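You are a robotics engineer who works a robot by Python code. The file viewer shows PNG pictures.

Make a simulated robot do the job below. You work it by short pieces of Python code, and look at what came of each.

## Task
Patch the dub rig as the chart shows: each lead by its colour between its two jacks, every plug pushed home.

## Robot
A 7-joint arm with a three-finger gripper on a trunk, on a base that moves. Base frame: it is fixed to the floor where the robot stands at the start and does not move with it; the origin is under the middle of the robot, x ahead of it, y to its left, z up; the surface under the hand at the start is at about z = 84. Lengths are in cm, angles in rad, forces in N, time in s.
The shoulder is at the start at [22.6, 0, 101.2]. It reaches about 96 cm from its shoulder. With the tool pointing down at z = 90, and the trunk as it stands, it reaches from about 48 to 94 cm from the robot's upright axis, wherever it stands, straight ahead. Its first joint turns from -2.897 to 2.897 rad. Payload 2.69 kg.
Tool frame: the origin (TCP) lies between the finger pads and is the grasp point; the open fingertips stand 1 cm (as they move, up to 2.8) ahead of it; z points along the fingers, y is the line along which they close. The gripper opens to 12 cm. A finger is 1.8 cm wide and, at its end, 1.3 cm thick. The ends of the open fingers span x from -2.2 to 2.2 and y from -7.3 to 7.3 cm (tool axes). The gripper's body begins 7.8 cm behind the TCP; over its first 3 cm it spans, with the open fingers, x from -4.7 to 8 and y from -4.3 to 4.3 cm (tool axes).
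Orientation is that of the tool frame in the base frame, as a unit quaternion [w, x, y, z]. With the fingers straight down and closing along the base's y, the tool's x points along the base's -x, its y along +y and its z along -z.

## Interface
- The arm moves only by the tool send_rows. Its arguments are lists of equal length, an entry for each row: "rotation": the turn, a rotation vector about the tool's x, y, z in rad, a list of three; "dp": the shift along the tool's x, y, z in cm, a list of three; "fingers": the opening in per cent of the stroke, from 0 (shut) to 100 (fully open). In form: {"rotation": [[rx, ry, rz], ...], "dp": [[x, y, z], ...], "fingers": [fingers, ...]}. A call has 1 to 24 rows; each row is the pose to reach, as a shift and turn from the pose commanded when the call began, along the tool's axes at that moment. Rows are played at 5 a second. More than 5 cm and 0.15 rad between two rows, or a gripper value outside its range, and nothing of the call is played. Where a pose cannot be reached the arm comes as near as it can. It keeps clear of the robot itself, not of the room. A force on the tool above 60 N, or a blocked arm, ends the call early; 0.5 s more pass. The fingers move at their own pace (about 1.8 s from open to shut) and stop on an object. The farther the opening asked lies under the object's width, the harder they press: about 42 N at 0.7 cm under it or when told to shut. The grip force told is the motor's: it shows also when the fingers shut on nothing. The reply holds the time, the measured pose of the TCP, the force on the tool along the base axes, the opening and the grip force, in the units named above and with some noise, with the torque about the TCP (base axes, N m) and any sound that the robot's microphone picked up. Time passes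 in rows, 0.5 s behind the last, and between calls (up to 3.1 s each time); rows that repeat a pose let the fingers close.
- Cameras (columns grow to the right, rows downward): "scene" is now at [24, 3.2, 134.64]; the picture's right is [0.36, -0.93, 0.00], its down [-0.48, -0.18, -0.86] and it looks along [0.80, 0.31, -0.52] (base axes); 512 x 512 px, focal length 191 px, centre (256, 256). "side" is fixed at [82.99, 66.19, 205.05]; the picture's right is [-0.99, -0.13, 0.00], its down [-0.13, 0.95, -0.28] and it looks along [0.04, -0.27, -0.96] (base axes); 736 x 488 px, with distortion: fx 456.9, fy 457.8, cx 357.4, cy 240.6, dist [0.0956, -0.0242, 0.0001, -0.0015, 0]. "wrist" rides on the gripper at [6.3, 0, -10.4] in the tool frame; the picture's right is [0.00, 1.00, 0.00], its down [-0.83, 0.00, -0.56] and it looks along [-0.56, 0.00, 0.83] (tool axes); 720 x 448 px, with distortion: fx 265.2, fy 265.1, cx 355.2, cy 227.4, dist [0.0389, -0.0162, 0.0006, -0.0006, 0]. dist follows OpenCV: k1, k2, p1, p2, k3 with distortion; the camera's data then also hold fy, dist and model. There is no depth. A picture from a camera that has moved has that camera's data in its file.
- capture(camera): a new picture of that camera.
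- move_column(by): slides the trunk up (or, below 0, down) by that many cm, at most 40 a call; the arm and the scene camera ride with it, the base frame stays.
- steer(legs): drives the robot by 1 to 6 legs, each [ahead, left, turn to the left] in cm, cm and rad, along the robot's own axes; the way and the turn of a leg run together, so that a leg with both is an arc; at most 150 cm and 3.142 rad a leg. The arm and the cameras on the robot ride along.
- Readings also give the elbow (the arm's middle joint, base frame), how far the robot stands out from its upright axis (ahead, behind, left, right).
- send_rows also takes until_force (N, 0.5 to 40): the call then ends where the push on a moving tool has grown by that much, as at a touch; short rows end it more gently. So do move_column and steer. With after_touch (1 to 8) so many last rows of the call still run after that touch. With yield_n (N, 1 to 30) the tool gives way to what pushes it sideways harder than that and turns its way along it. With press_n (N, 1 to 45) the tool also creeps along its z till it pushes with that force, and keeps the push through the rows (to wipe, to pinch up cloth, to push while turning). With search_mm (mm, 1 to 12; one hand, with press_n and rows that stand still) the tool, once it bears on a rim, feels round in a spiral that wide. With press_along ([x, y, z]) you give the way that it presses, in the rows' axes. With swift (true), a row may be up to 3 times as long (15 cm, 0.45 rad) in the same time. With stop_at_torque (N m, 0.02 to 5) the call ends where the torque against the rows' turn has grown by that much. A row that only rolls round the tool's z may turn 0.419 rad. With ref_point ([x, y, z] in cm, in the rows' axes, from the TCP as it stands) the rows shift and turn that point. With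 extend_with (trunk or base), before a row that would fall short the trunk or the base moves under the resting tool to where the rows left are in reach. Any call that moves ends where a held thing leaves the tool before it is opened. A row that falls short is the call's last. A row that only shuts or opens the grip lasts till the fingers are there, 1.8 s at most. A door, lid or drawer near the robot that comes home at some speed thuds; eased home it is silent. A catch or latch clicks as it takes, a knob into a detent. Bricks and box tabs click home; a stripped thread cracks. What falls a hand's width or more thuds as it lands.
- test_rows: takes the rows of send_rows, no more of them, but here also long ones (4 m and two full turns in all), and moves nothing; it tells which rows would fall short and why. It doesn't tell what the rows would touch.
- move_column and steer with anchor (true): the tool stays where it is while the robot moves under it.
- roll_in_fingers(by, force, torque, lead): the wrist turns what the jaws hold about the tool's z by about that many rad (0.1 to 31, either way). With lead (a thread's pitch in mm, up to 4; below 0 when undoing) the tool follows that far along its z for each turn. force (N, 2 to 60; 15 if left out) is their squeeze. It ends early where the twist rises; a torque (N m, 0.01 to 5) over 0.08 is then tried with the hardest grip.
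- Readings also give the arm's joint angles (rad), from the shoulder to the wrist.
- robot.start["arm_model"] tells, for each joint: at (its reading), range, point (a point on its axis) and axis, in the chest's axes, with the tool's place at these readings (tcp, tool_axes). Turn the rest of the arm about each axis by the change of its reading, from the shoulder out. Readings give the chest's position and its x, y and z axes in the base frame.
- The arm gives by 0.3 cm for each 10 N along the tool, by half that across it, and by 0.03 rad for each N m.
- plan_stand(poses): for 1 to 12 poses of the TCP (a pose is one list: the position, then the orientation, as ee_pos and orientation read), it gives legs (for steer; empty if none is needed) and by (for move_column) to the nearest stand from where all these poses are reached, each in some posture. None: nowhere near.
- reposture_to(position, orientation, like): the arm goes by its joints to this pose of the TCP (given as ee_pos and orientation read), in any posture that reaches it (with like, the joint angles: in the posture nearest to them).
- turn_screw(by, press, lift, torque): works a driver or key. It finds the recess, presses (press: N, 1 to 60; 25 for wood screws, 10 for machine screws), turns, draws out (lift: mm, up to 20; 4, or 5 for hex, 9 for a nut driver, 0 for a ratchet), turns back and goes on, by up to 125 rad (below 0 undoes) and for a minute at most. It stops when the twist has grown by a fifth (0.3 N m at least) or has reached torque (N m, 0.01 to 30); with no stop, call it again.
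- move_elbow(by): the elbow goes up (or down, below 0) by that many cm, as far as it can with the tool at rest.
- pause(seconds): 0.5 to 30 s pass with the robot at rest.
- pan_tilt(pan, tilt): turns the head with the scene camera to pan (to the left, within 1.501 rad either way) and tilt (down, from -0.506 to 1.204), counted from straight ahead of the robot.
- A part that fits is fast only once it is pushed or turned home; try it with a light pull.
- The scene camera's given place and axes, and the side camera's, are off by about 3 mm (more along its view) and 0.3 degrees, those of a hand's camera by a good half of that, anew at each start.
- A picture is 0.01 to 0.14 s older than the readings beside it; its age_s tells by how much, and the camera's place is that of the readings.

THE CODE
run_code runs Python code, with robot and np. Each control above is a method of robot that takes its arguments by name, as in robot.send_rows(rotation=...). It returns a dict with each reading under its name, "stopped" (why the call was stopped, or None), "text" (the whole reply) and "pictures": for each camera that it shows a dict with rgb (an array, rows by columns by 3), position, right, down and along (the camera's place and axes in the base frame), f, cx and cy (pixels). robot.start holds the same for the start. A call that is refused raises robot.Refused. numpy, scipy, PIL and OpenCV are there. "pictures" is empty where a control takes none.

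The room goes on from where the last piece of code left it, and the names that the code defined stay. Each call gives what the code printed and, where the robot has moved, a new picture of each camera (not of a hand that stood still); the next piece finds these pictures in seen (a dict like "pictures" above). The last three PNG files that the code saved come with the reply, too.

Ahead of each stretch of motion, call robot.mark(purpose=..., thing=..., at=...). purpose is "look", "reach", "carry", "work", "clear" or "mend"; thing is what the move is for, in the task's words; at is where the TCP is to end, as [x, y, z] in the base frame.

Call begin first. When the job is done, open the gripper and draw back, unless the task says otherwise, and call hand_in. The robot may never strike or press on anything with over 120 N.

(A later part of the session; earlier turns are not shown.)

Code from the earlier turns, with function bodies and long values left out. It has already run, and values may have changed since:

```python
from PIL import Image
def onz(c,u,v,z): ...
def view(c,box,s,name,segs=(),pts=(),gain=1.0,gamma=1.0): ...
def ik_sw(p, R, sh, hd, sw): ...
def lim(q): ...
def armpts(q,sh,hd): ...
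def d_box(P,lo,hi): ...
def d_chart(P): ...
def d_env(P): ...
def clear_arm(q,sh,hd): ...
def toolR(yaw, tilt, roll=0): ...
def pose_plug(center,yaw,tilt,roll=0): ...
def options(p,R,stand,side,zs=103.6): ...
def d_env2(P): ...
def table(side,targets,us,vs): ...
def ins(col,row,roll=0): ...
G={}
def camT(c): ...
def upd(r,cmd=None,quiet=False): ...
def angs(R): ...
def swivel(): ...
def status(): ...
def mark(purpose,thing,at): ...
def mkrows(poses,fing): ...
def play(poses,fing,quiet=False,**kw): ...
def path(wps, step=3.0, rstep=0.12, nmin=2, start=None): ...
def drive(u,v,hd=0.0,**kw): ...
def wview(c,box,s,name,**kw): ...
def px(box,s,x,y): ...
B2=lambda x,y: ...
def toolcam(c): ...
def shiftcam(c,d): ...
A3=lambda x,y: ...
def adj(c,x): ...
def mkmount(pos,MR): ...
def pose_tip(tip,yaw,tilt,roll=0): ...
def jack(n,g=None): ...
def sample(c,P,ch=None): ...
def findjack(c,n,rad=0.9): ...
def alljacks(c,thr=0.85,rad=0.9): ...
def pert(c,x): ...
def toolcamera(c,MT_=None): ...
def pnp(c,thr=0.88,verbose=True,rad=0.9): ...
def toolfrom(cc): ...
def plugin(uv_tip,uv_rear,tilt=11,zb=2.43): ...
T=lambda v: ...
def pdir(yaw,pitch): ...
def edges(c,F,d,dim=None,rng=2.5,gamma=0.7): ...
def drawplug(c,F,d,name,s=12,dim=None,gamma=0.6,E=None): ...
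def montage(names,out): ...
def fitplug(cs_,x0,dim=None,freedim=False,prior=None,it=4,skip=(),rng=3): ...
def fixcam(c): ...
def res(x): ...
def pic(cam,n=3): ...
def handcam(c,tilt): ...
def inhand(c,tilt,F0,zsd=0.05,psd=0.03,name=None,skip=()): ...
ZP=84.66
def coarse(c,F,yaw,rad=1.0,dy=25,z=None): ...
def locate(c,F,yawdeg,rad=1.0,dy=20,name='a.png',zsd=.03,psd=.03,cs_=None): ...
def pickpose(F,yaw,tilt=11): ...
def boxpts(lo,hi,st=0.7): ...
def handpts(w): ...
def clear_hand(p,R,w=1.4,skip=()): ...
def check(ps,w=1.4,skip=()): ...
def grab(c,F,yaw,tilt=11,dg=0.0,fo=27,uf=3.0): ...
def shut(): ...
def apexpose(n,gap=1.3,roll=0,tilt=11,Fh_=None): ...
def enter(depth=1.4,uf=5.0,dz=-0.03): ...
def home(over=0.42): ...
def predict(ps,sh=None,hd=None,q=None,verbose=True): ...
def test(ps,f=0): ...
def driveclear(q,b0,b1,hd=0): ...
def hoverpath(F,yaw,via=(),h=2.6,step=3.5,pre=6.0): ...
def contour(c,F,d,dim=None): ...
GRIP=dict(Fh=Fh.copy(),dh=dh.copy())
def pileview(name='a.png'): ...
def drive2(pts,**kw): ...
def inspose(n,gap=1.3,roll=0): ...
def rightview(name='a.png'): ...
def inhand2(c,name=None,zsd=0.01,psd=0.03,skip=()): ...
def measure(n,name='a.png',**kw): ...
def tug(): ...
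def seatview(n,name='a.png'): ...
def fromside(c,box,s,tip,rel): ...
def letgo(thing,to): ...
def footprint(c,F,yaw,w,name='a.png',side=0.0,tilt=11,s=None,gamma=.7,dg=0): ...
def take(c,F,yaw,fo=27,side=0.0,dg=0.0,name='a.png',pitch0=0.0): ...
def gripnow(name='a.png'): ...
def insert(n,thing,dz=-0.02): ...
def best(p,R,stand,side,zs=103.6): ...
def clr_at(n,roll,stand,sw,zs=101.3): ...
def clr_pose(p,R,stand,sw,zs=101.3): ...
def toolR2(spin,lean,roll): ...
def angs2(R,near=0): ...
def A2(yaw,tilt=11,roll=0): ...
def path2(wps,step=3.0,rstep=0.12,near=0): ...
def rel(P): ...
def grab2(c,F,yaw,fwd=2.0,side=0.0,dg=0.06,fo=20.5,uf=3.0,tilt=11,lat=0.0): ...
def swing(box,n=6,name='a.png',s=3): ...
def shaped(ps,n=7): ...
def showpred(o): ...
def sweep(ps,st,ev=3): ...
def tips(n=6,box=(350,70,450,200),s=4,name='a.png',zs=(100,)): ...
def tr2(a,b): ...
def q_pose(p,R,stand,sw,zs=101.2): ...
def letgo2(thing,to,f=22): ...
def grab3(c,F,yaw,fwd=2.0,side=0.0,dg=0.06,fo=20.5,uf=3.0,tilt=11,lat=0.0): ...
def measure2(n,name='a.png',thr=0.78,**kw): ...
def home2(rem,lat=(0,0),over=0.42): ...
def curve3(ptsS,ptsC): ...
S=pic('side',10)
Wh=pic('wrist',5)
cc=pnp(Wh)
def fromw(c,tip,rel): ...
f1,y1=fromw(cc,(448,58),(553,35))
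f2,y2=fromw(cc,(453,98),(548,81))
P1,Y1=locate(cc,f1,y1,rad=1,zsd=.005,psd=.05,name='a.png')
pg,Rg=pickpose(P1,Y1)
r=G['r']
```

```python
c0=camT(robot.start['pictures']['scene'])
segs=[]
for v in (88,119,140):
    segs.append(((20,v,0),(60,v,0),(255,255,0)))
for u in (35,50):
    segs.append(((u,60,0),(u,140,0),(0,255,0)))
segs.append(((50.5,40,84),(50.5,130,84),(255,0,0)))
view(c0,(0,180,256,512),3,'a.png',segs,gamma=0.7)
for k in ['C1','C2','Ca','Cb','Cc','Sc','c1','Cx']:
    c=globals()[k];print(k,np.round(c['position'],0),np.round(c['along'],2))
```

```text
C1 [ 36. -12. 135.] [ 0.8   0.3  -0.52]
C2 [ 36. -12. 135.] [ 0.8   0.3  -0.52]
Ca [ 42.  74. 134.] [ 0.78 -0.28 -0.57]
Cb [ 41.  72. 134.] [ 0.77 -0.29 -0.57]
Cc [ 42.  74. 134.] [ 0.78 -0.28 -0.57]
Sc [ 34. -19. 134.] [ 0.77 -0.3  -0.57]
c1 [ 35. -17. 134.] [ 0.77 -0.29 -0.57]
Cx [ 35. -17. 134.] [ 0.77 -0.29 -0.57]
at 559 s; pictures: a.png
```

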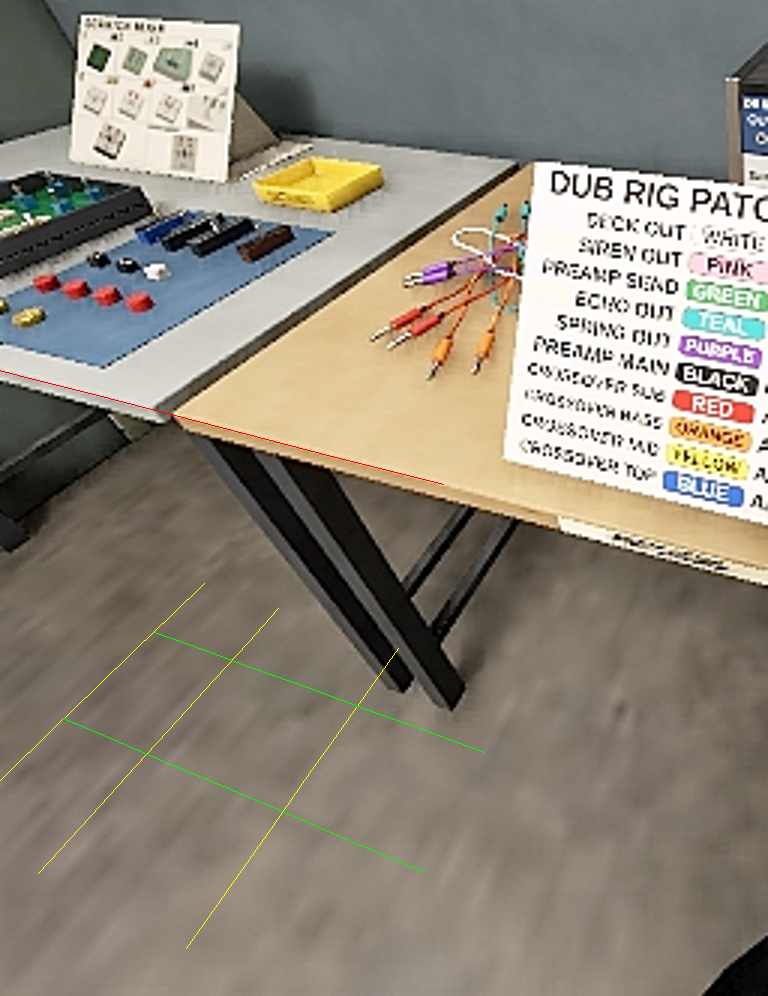

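```python
p=G['pc'].copy();a0=tuple(angs2(G['Rc'],0))
ps=path2([(p+[-1.3,0.1,2],a0),((86.5,19.2,106),(0,15,-3)),((84.5,12,114),(-8,22,-2)),((83,-6,117),(-40,27,0)),((82,-27,118.5),(-78,28,4))],step=3.5,rstep=0.13)
check(ps,3.2,skip=('m1',));o=predict(ps);showpred(o)
driveclear(o[-1][0],G['base'],(19,88))
print(A2(Y1))
pe=ps[-1][0]+np.r_[np.array([19,88])-G['base'],0]
sv=(G['pc'],G['Rc']);G['pc'],G['Rc']=pe,ps[-1][1]
psb=path2([((84,58,107),(-78,14,8)),((86,38,97),A2(Y1)),(pg+[0,0,2.6],A2(Y1))],step=3.5,near=-78)
G['pc'],G['Rc']=sv
check(psb,2.4);ob=predict(psb,sh=np.array([19+22.6,88,101]),q=o[-1][0]);showpred(ob);sweep(psb,(19,88))
```

```text
n 19 {'rig': (0.8, 0), 'm2': (2.1, 0), 'wrist-chart': 19.9}
pred q_end [ 1.22  1.94 -0.67  1.91 -1.29  1.97 -0.92] sw [-85, -82, -80, -83, -91, -97, -103] -103 min clr 4.1 min lim 0.02
sw [-85, -85, -83, -82, -80, -80, -80, -80, -82, -83, -85, -88, -91, -92, -95, -97, -100, -103, -103]
clr [4.3, 4.1, 4.2, 5.1, 6.9, 8.7, 10.7, 12.4, 12.4, 12.4, 12.4, 12.4, 12.4, 12.4, 12.4, 12.4, 12.4, 12.4, 12.4]
q5 [-1.5, -1.4, -1.4, -1.4, -1.4, -1.4, -1.4, -1.4, -1.4, -1.3, -1.3, -1.3, -1.3, -1.3, -1.3, -1.3, -1.3, -1.3, -1.3]
lim [0.25, 0.22, 0.16, 0.11, 0.06, 0.04, 0.03, 0.02, 0.04, 0.05, 0.07, 0.05, 0.03, 0.04, 0.02, 0.04, 0.03, 0.02, 0.04]
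drive clearance arm/hand [8.23 8.54]
(np.float64(-77.66388546653549), np.float64(2.3780478020711784), np.float64(10.742966209826735))
n 18 {'wrist-chart': 16.3}
pred q_end [ 1.29  1.65 -1.32  0.88 -1.83  1.7  -2.23] sw [-104, -107, -107, -106, -101, -101] -101 min clr 4.7 min lim 0.02
sw [-104, -106, -107, -107, -107, -107, -107, -107, -107, -106, -104, -103, -101, -101, -101, -101, -101, -101]
clr [13.2, 13.2, 13.2, 13.2, 13.2, 13.2, 13.2, 13.2, 13.2, 13.2, 13.2, 12.9, 11.2, 9.3, 7.5, 5.9, 5.0, 4.7]
q5 [-1.3, -1.3, -1.4, -1.4, -1.4, -1.4, -1.5, -1.5, -1.6, -1.6, -1.6, -1.7, -1.7, -1.7, -1.8, -1.8, -1.8, -1.8]
lim [0.03, 0.03, 0.02, 0.03, 0.04, 0.04, 0.05, 0.05, 0.05, 0.07, 0.08, 0.1, 0.12, 0.15, 0.19, 0.24, 0.29, 0.31]
0 [ 80.  80. 118.]   -    13.5  13.5  13.5   -     -     -  
3 [ 82.  71. 114.]   -    13.5  13.5  13.5  13.5   -     -  
6 [ 83.  62. 109.]   -    13.5  13.5  13.5  13.5   -     -  
9 [ 85.  52. 104.]  13.5  13.5  13.5  13.5  13.5   -     -  
12 [ 86.  43. 100.]  13.5  12.9  12.0  11.2  10.8   -     -  
15 [86. 35. 93.]   7.0   6.5   6.1   5.9   5.9   6.1   6.5
at 559 s; pictures: none, as the robot has not moved
```

```python
letgo('red lead, second plug',(84.5,12,114))
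p=G['pc'].copy();a0=tuple(angs2(G['Rc'],0))
ps=path2([(p+[-1.3,0.1,2],a0),((86.5,19.2,106),(0,15,-3)),((84.5,12,114),(-8,22,-2)),((83,-6,117),(-40,27,0)),((82,-27,118.5),(-78,28,4))],step=3.5,rstep=0.13)
mark('reach','pink lead, first plug',pg)
play(ps,[27]*6+[21]*(len(ps)-6))
driveclear(G['q'],G['base'],(19,88))
S=pic('side',4);view(S,(345,90,475,250),6,'a.png',gamma=0.65)
```

```text
t=563.8 stop=None p=[ 81.88 -26.84 118.3 ] ang=[-74.54  10.81 -26.44] err=[-0.12  0.16 -0.2 ] w=2.53 gf=0.0 F=[ 0.55 -1.27  0.1 ] M=[-0.02  0.01  0.01]
   q=[ 1.32  2.01 -0.71  1.91 -1.22  1.86 -0.95] sw=-95 E=[ 53.54 -49.7  118.72] W=[ 70.81 -25.32 139.11] sh=[ 43.38 -19.93 100.86] hd=0.001 clr=12.3
    {"joints allow a turn about the tool's z of": [0.0, -2.094]}
drive clearance arm/hand [11.45  8.51]
at 564 s; pictures: scene, wrist, side, a.png
```

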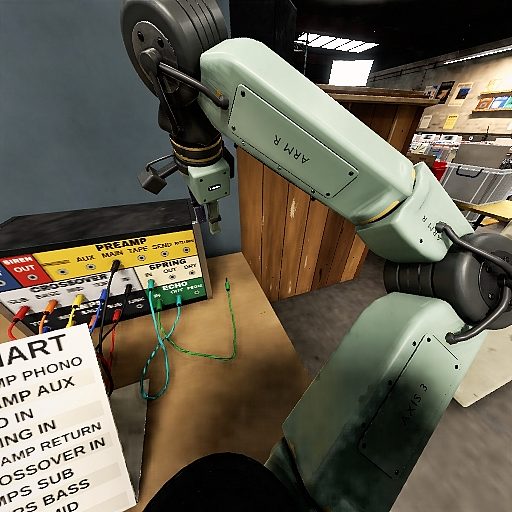

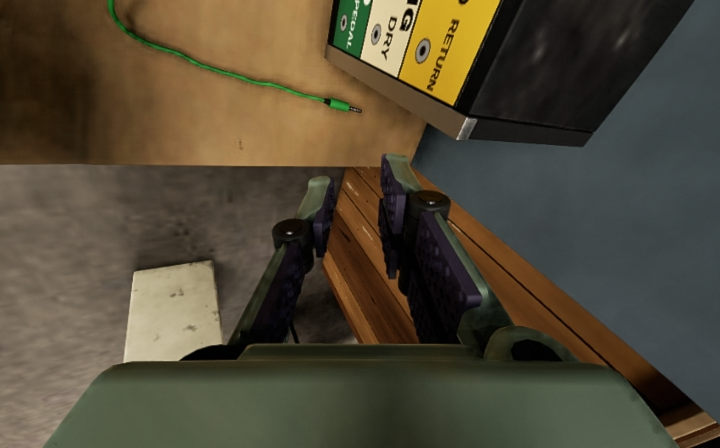

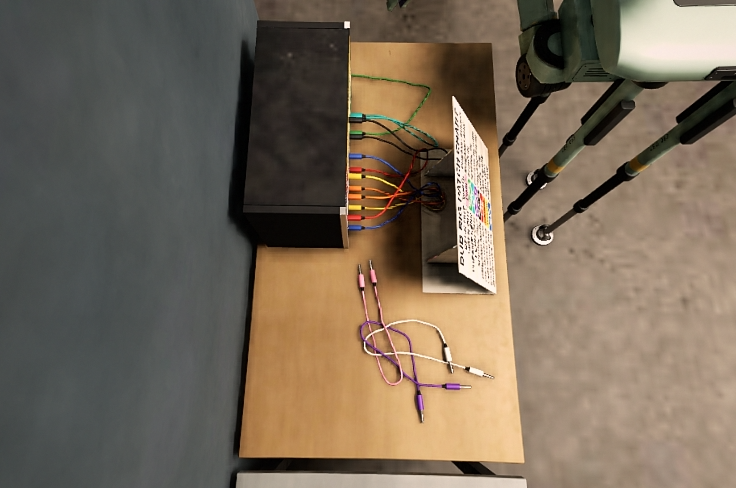

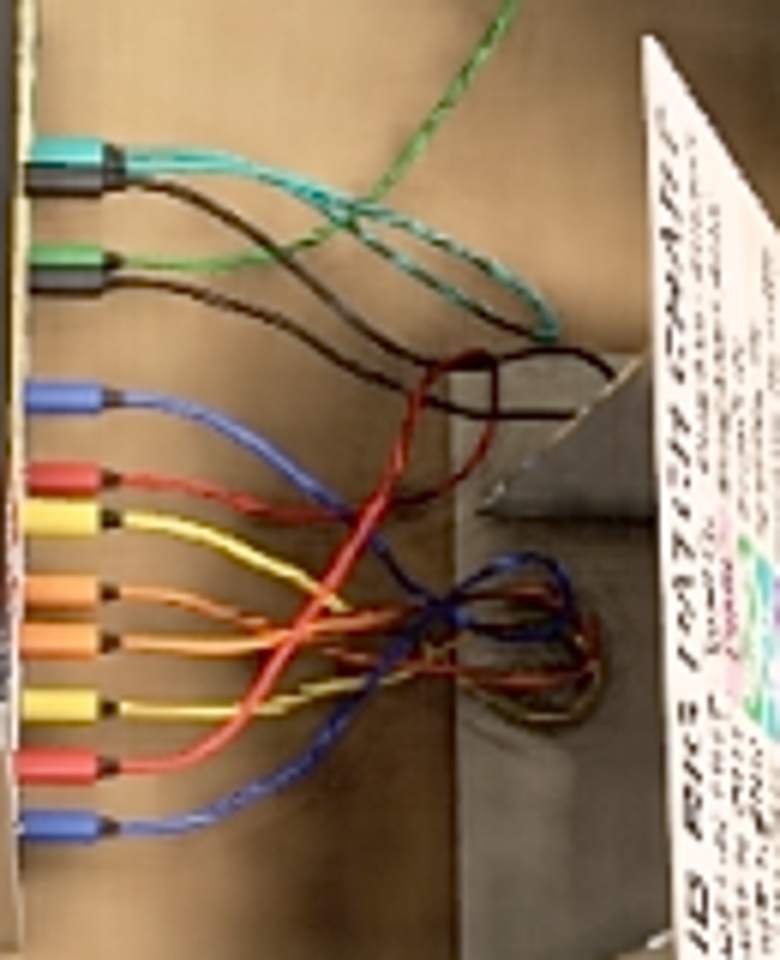

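```python
drive(19,88,0)
psb=path2([((84,58,107),(-78,14,8)),((86,38,97),A2(Y1)),(pg+[-0.2,0,2.8],A2(Y1))],step=3.5,near=-78)
check(psb,2.4);ob=predict(psb);showpred(ob);print(G['base'])
```

```text
t=573.1 stop=None p=[ 79.86  81.56 118.27] ang=[-74.6   10.8  -26.46] err=[0. 0. 0.] w=2.53 gf=0.2 F=[-0.66 -0.43 -1.  ] M=[ 0.03 -0.   -0.01]
   q=[ 1.27  1.97 -0.69  1.92 -1.26  1.91 -0.93] sw=-99 E=[ 53.15  58.49 117.61] W=[ 68.77  83.08 139.05] sh=[ 41.36  88.37 100.98] hd=0.004 clr=13.3
n 19 {'wrist-chart': 16.1}
pred q_end [ 1.29  1.66 -1.34  0.85 -1.81  1.69 -2.25] sw [-100, -105, -106, -106, -102, -100, -100] -100 min clr 4.8 min lim 0.06
sw [-100, -102, -103, -105, -106, -106, -106, -106, -106, -106, -105, -103, -102, -100, -100, -100, -100, -100, -100]
clr [13.3, 13.3, 13.3, 13.3, 13.3, 13.3, 13.3, 13.3, 13.3, 13.3, 13.3, 13.3, 12.8, 11.1, 9.4, 7.6, 6.0, 5.1, 4.8]
q5 [-1.3, -1.3, -1.3, -1.4, -1.4, -1.4, -1.5, -1.5, -1.5, -1.6, -1.6, -1.6, -1.7, -1.7, -1.7, -1.8, -1.8, -1.8, -1.8]
lim [0.09, 0.08, 0.08, 0.07, 0.06, 0.06, 0.07, 0.07, 0.07, 0.07, 0.08, 0.1, 0.11, 0.14, 0.17, 0.21, 0.26, 0.3, 0.32]
[18.87 88.72]
at 573 s; pictures: scene, wrist, side
```

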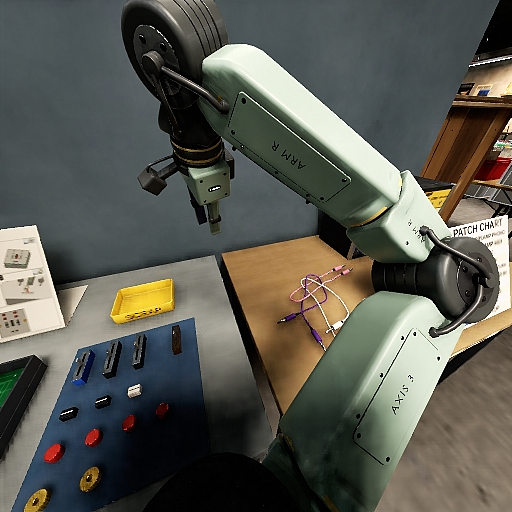

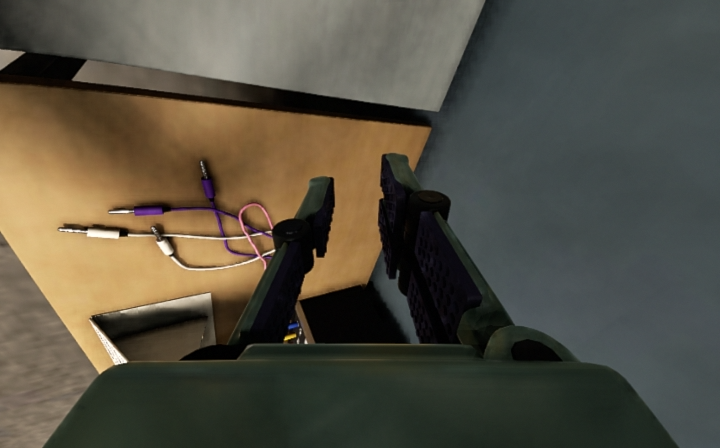

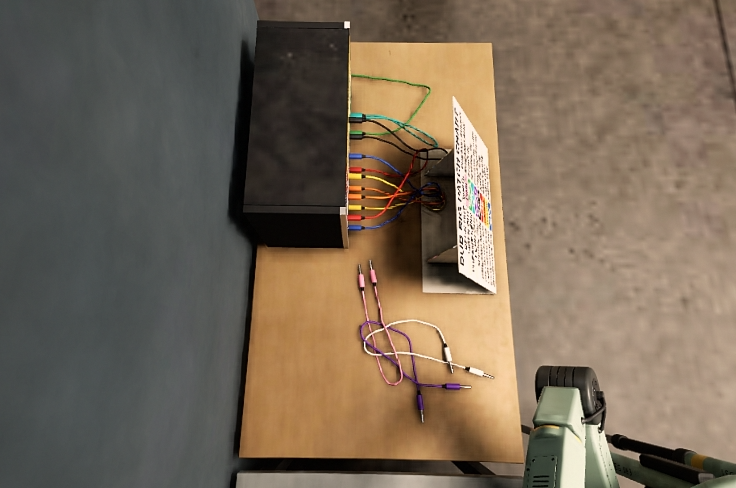

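```python
play(psb,21)
Wh=pic('wrist',4);F,yw=locate(Wh,P1,Y1,rad=.8,psd=.1,zsd=.005)
footprint(Wh,F,yw,2.53,'b.png',side=-0.25,dg=.06)
```

```text
t=577.5 stop=None p=[86.12 32.72 90.04] ang=[-77.2   10.85   0.07] err=[-0.02 -0.07  0.11] w=2.53 gf=0.1 F=[0.36 0.46 0.1 ] M=[-0.02  0.01 -0.04]
   q=[ 1.29  1.72 -1.46  0.84 -1.68  1.63 -2.25] sw=-92 E=[ 54.85  55.37 106.58] W=[ 85.52  37.31 113.04] sh=[ 41.43  88.49 101.  ] hd=0.004 clr=5.1
    {"joints allow a turn about the tool's z of": [5.236, -0.698]}
plug F [87.22 29.55 84.66] yaw,pitch [-79.17  -1.3 ] rms 0.47
at 577 s; pictures: scene, wrist, side, a.png, b.png
```

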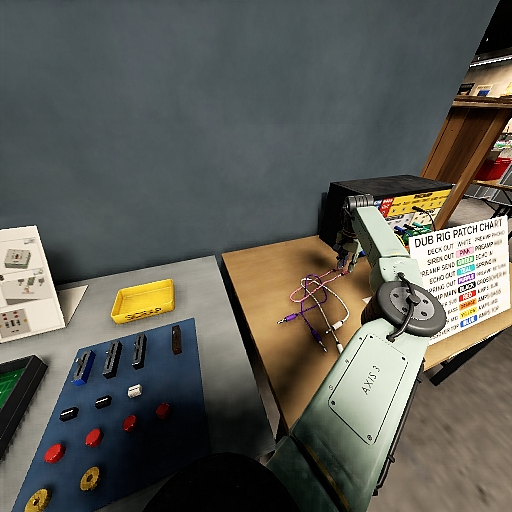

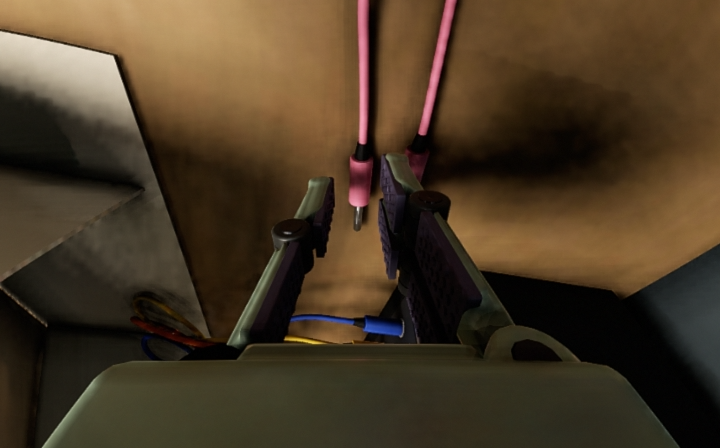

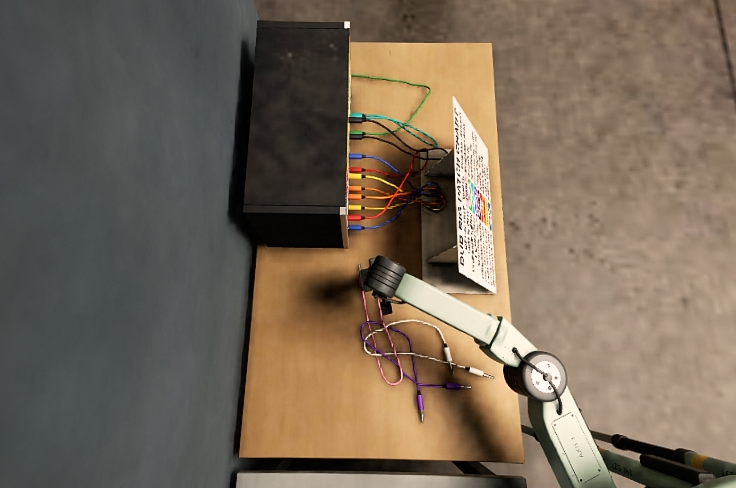

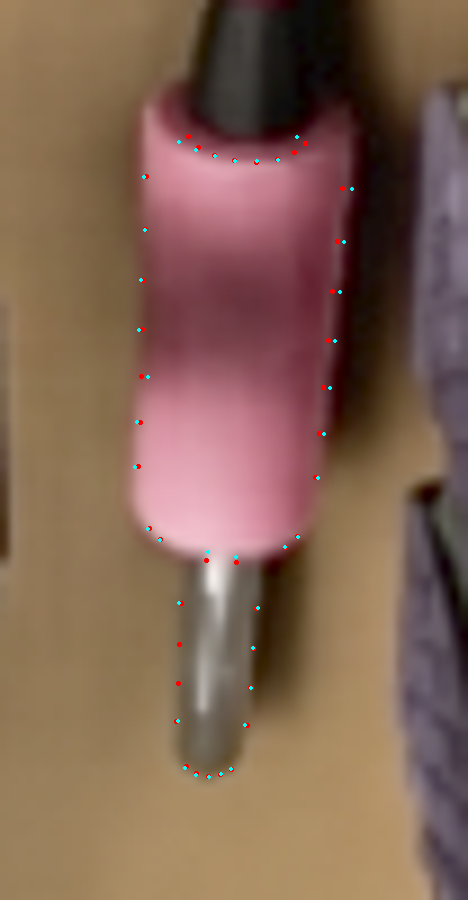

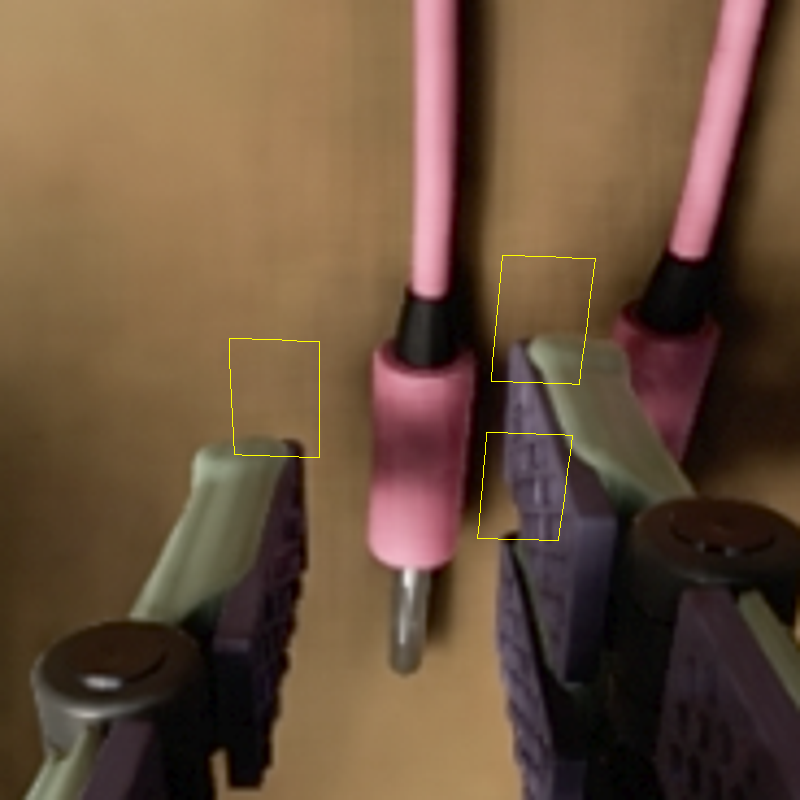

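```python
print(take(Wh,F,yw,fo=21,side=-0.15,dg=.06),GRIP)
```

```text
delta [ 0.18 -0.26 -2.95]
touch [86.4  32.58 87.23] [-0.11 -0.09  0.2 ]
t=581.4 stop=None p=[86.41 32.59 87.21] ang=[-79.82  11.16   0.03] err=[0.01 0.01 0.11] w=1.42 gf=41.5 F=[ 0.08 -0.21  2.  ] M=[-0.03  0.   -0.01]
   q=[ 1.29  1.68 -1.49  0.85 -1.7   1.6  -2.19] sw=-92 E=[ 54.84  55.16 105.19] W=[ 85.78  37.1  110.15] sh=[ 41.42  88.49 101.  ] hd=0.004 clr=5.4
    {"joints allow a turn about the tool's z of": [5.236, -0.698]}
in hand: F [-2.45 -0.03  2.88] yaw,pitch [-0.37 -1.13] dz 0.0 rms 0.19
True {'Fh': array([-2.45, -0.03,  2.88]), 'dh': array([-0.98, -0.01,  0.21])}
at 581 s; pictures: scene, wrist, side, a.png
```

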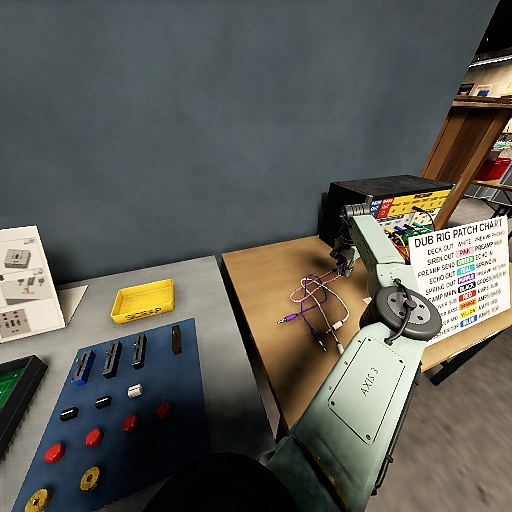

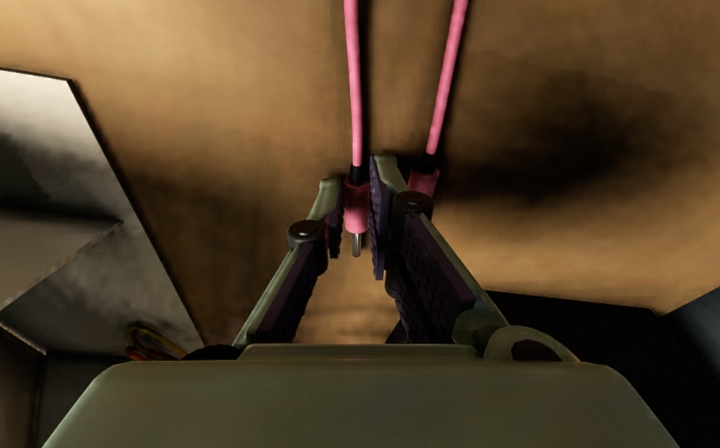

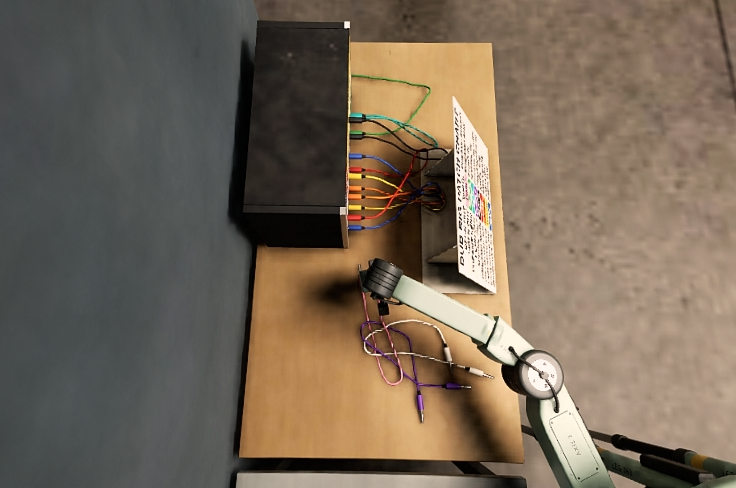

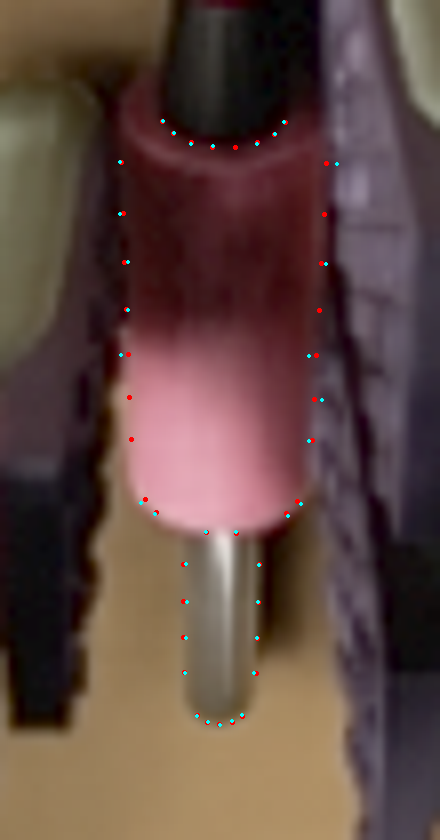

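```python
p=G['pc'].copy();a0=angs(G['Rc'])
ps=path([(p+[0.3,0.5,3],tuple(a0)),((94,39,97),(-60,18,0)),((103,46,106),(-35,32,0)),((104,49,123),(-30,55,0)),((101,51,138),(-28,76,0))],step=3.2,rstep=0.12)
check(ps);o=predict(ps);showpred(o);print(test(ps,0) if len(ps)<=24 else len(ps))
```

```text
n 22 {'wrist-chart': 16.5}
pred q_end [ 1.31  2.13 -1.07  1.17 -1.88  1.05 -2.55] sw [-92, -92, -92, -92, -92, -92, -92, -93] -93 min clr 5.1 min lim 0.03
sw [-92, -92, -92, -92, -92, -92, -92, -92, -92, -92, -92, -92, -92, -92, -92, -92, -92, -92, -92, -92, -92, -93]
clr [5.1, 5.8, 7.5, 9.4, 11.2, 12.7, 13.3, 13.3, 13.3, 13.3, 13.3, 13.3, 13.3, 13.3, 13.3, 13.3, 13.3, 13.3, 13.3, 13.3, 13.3, 13.3]
q5 [-1.7, -1.7, -1.7, -1.7, -1.7, -1.7, -1.7, -1.7, -1.7, -1.7, -1.7, -1.7, -1.7, -1.7, -1.7, -1.8, -1.8, -1.8, -1.8, -1.8, -1.8, -1.9]
lim [0.39, 0.36, 0.35, 0.37, 0.37, 0.35, 0.34, 0.32, 0.3, 0.28, 0.26, 0.23, 0.21, 0.18, 0.15, 0.13, 0.11, 0.08, 0.06, 0.04, 0.03, 0.03]
every row is in reach
None
at 581 s; pictures: scene, wrist, side
```

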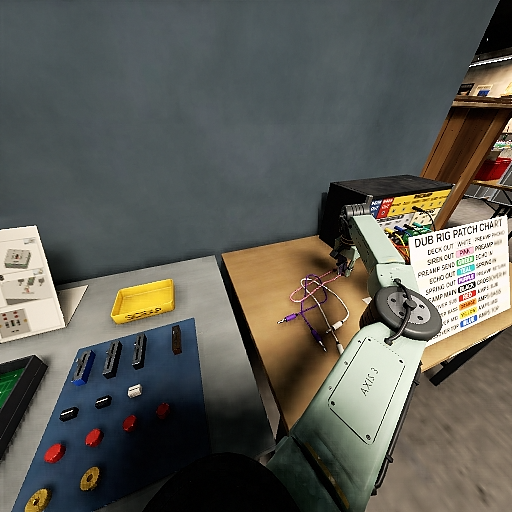

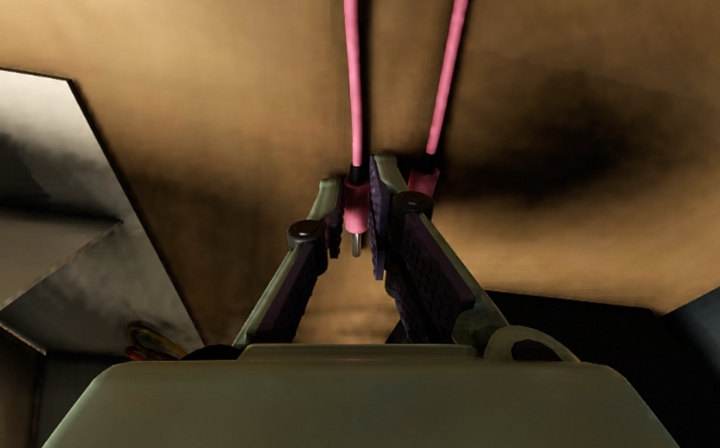

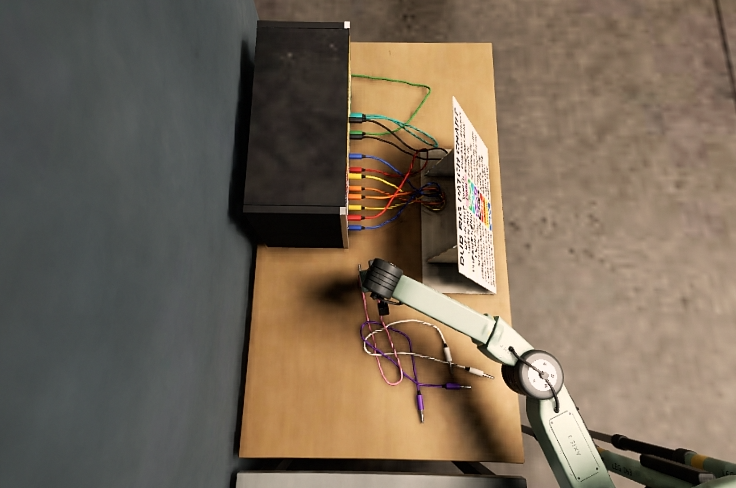

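```python
ps=path([(p+[0.3,0.5,3],tuple(a0)),((94,38,97),(-60,18,0)),((103,44,106),(-35,32,0)),((105,46,122),(-30,55,0)),((103,47,136),(-28,76,0))],step=3.2,rstep=0.12)
o=predict(ps)
pt,at=inspose('t4',1.7,0)
mark('carry','pink lead, first plug',pt)
play(ps,0);pileview('a.png')
C=pic('scene',4);view(C,(230,150,420,380),5,'b.png',gamma=0.8)
```

```text
pred q_end [ 1.28  2.12 -1.17  1.06 -1.82  0.95 -2.63] sw [-92, -92, -92, -92, -92, -92, -92] -92 min clr 5.2 min lim 0.05
t=586.0 stop=None p=[102.88  47.11 135.95] ang=[-27.83  76.04  -0.05] err=[-0.12  0.11 -0.05] w=1.42 gf=41.8 F=[-0.47  0.26 -0.7 ] M=[-0.01 -0.02  0.01]
   q=[ 1.22  2.02 -1.    1.07 -1.99  1.06 -2.67] sw=-105 E=[ 55.34  59.86 118.25] W=[ 82.97  57.96 141.51] sh=[ 41.42  88.48 101.04] hd=0.004 clr=13.3
    {"joints allow a turn about the tool's z of": [6.109, -0.349]}
at 587 s; pictures: scene, wrist, side, a.png, b.png
```

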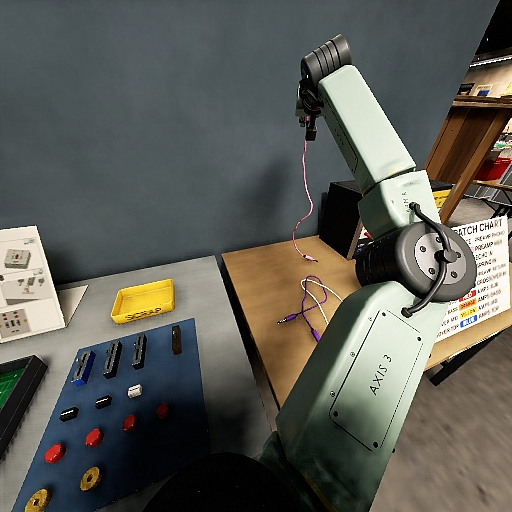

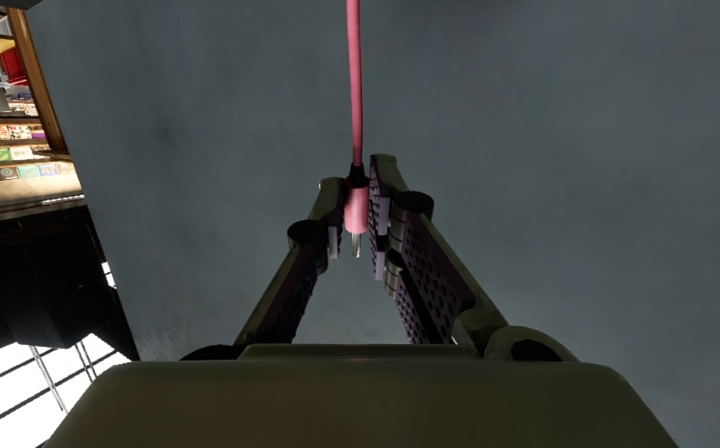

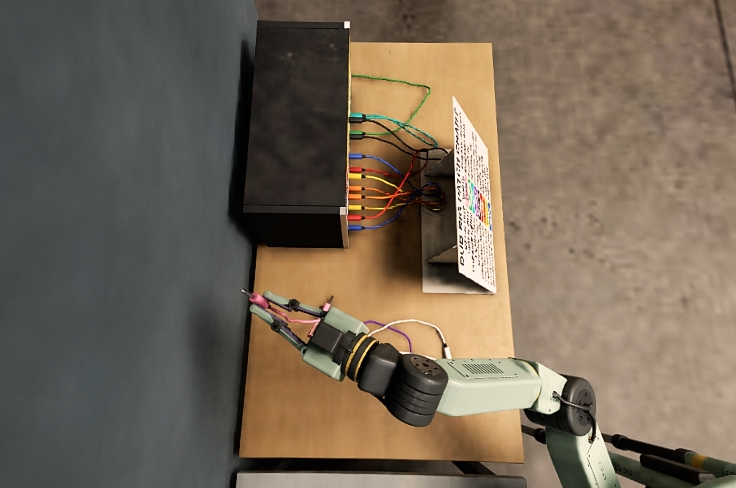

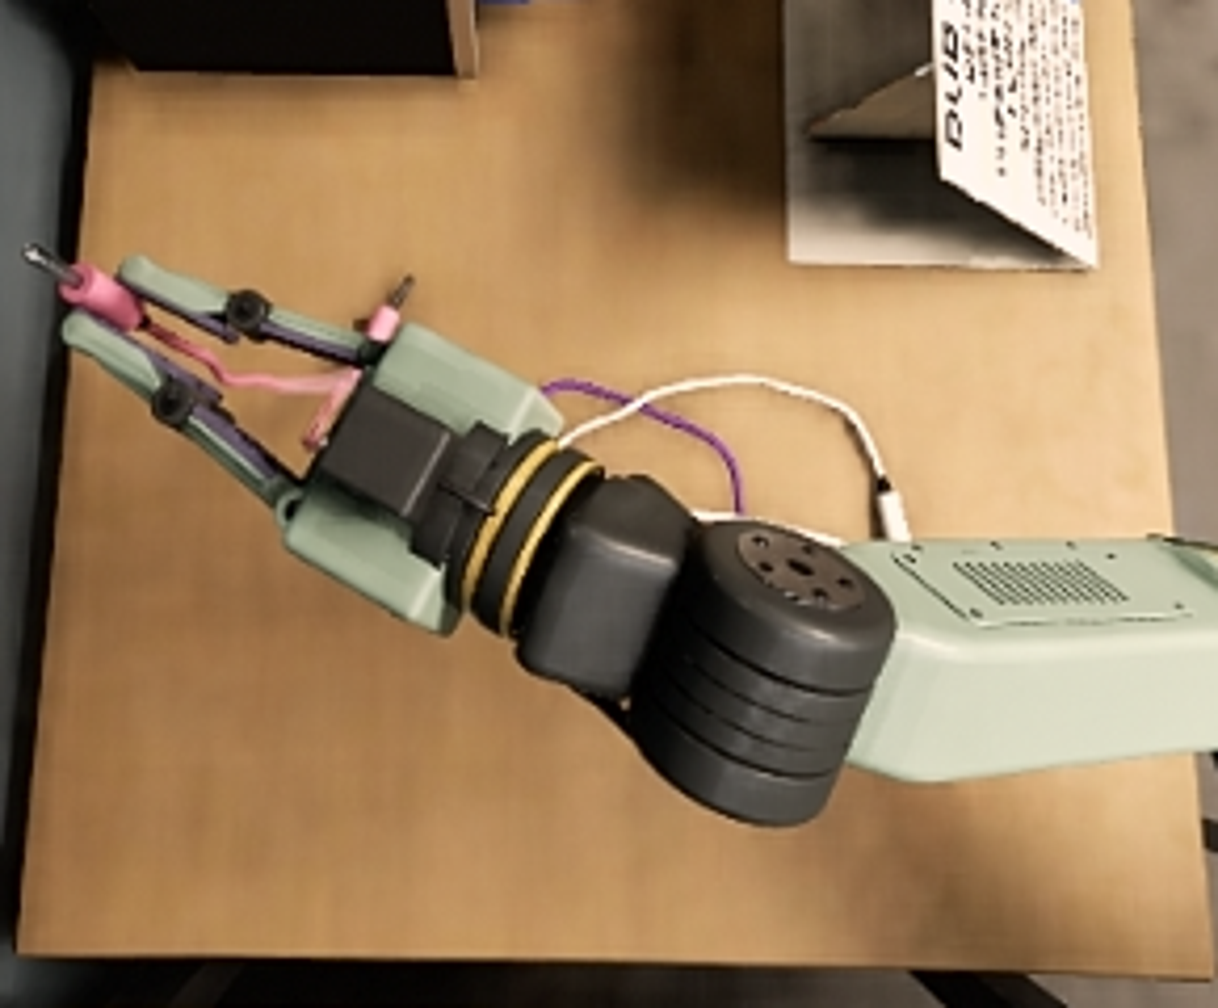

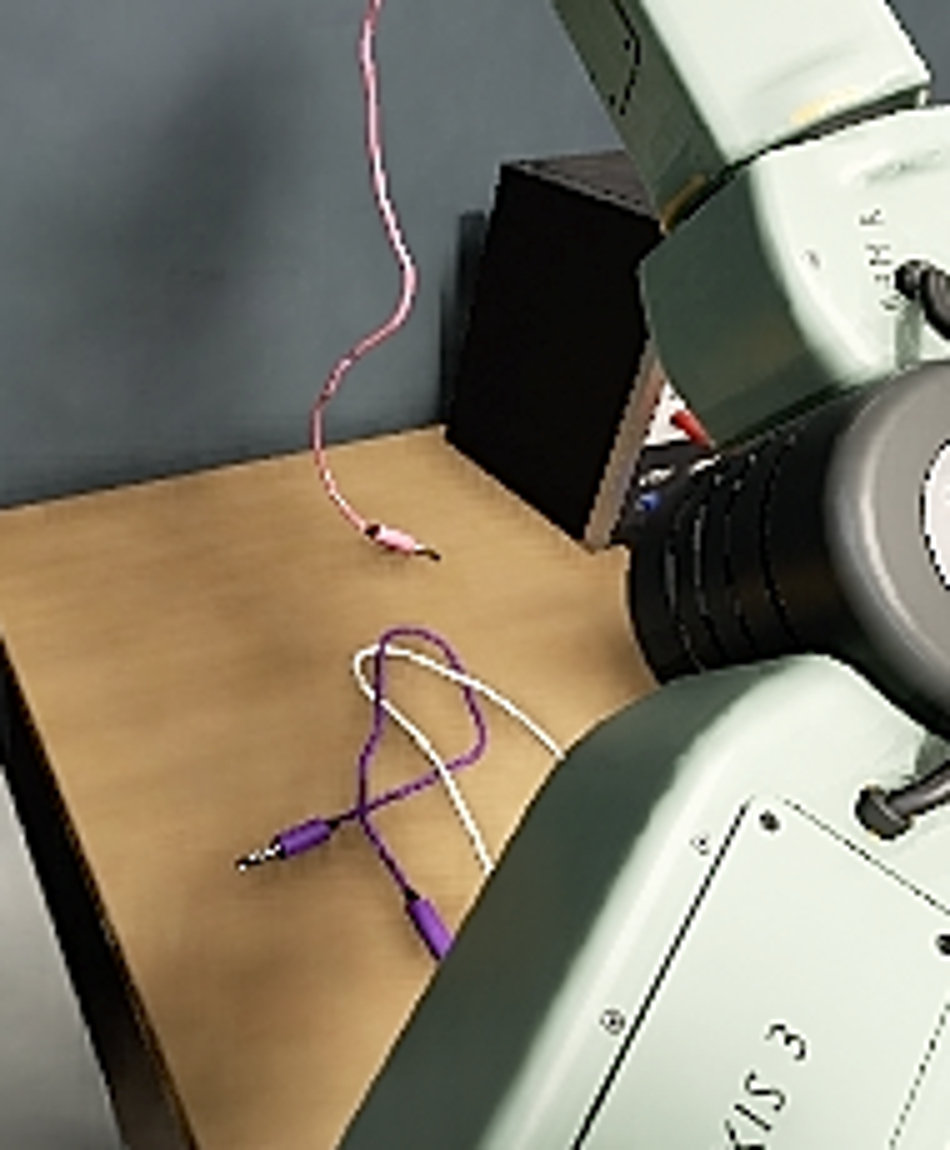

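```python
ps=shaped(path([((101,45,147),(-28,90,0)),((96,52,156),(-26,102,0)),((88,63,161.5),(-22,109,0)),((81.5,72,163.4),(-20,111,0))],step=3.0,rstep=0.12))
o=predict(ps);showpred(o);print(len(ps));test(ps[::2],0)
```

```text
pred q_end [ 1.13  2.14 -0.36  1.48 -2.43  1.32 -2.55] sw [-105, -105, -105, -112, -117, -123, -127] -127 min clr 13.3 min lim 0.02
sw [-105, -105, -105, -105, -105, -105, -105, -105, -105, -108, -109, -111, -112, -114, -114, -115, -117, -118, -120, -121, -123, -124, -126, -127, -127]
clr [13.3, 13.3, 13.3, 13.3, 13.3, 13.3, 13.3, 13.3, 13.3, 13.3, 13.3, 13.3, 13.3, 13.3, 13.3, 13.3, 13.3, 13.3, 13.3, 13.3, 13.3, 13.3, 13.3, 13.3, 13.3]
q5 [-2.0, -2.0, -2.0, -2.0, -2.0, -2.0, -2.0, -2.0, -2.0, -2.1, -2.1, -2.1, -2.2, -2.2, -2.2, -2.2, -2.3, -2.3, -2.3, -2.3, -2.4, -2.4, -2.4, -2.4, -2.4]
lim [0.14, 0.14, 0.13, 0.12, 0.1, 0.08, 0.06, 0.04, 0.02, 0.03, 0.02, 0.02, 0.03, 0.03, 0.02, 0.02, 0.02, 0.02, 0.02, 0.02, 0.02, 0.02, 0.02, 0.03, 0.03]
25
every row is in reach
at 587 s; pictures: scene, wrist, side
```

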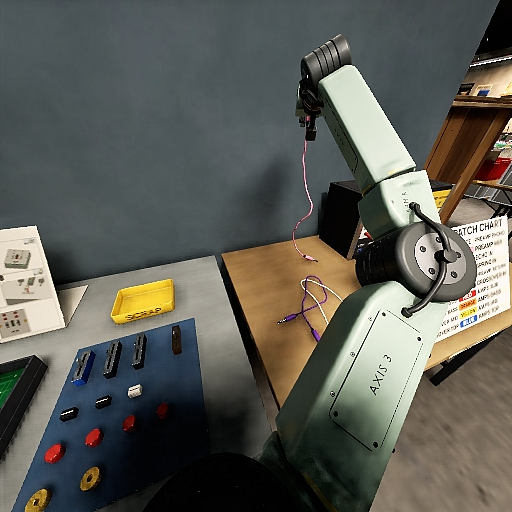

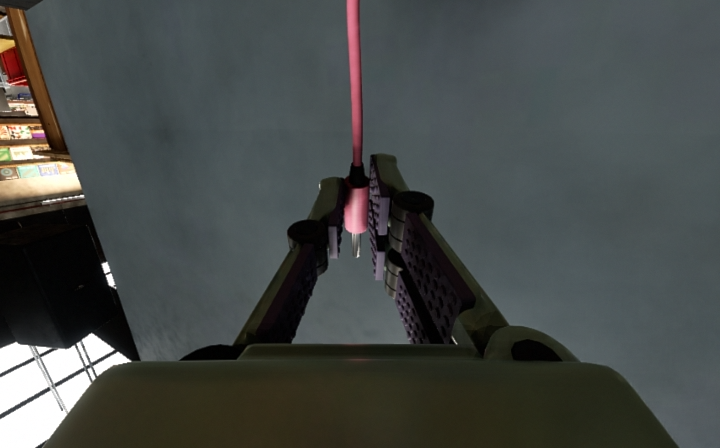

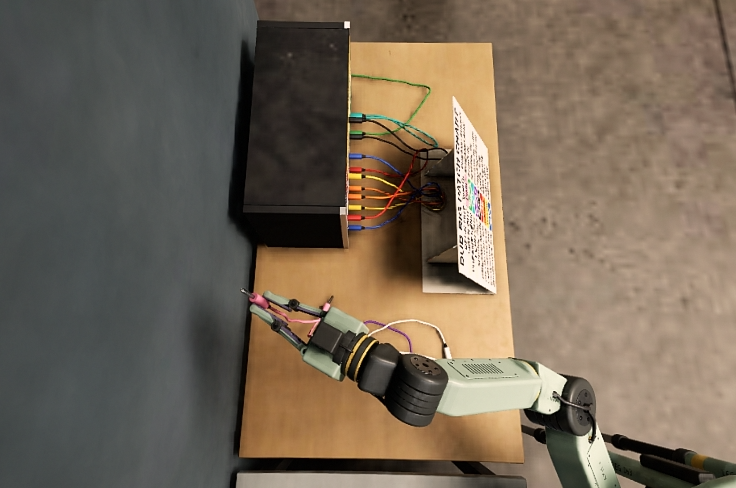

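```python
play(ps[1:],0)
driveclear(G['q'],G['base'],(11,-16))
ims=[]
for k in range(6):
    c=pic('scene',1);ims.append(np.array(Image.fromarray(c['rgb']).crop((150,60,330,330)).resize((450,675),Image.BICUBIC)))
Image.fromarray(np.vstack([np.hstack(ims[:3]),np.hstack(ims[3:])])).save('a.png')
```

```text
t=591.6 stop=None p=[ 81.55  71.83 163.34] ang=[-20.04 110.68   0.07] err=[ 0.05 -0.17 -0.06] w=1.42 gf=41.7 F=[ 0.39 -0.95 -0.8 ] M=[-0.02  0.08  0.02]
   q=[ 1.13  2.14 -0.36  1.48 -2.42  1.32 -2.54] sw=-126 E=[ 54.65  63.15 123.27] W=[ 60.85  79.49 154.95] sh=[ 41.26  88.39 101.09] hd=0.004 clr=13.4
    {"joints allow a turn about the tool's z of": [5.934, 0.0]}
drive clearance arm/hand [13.33 40.09]
at 593 s; pictures: scene, wrist, side, a.png
```

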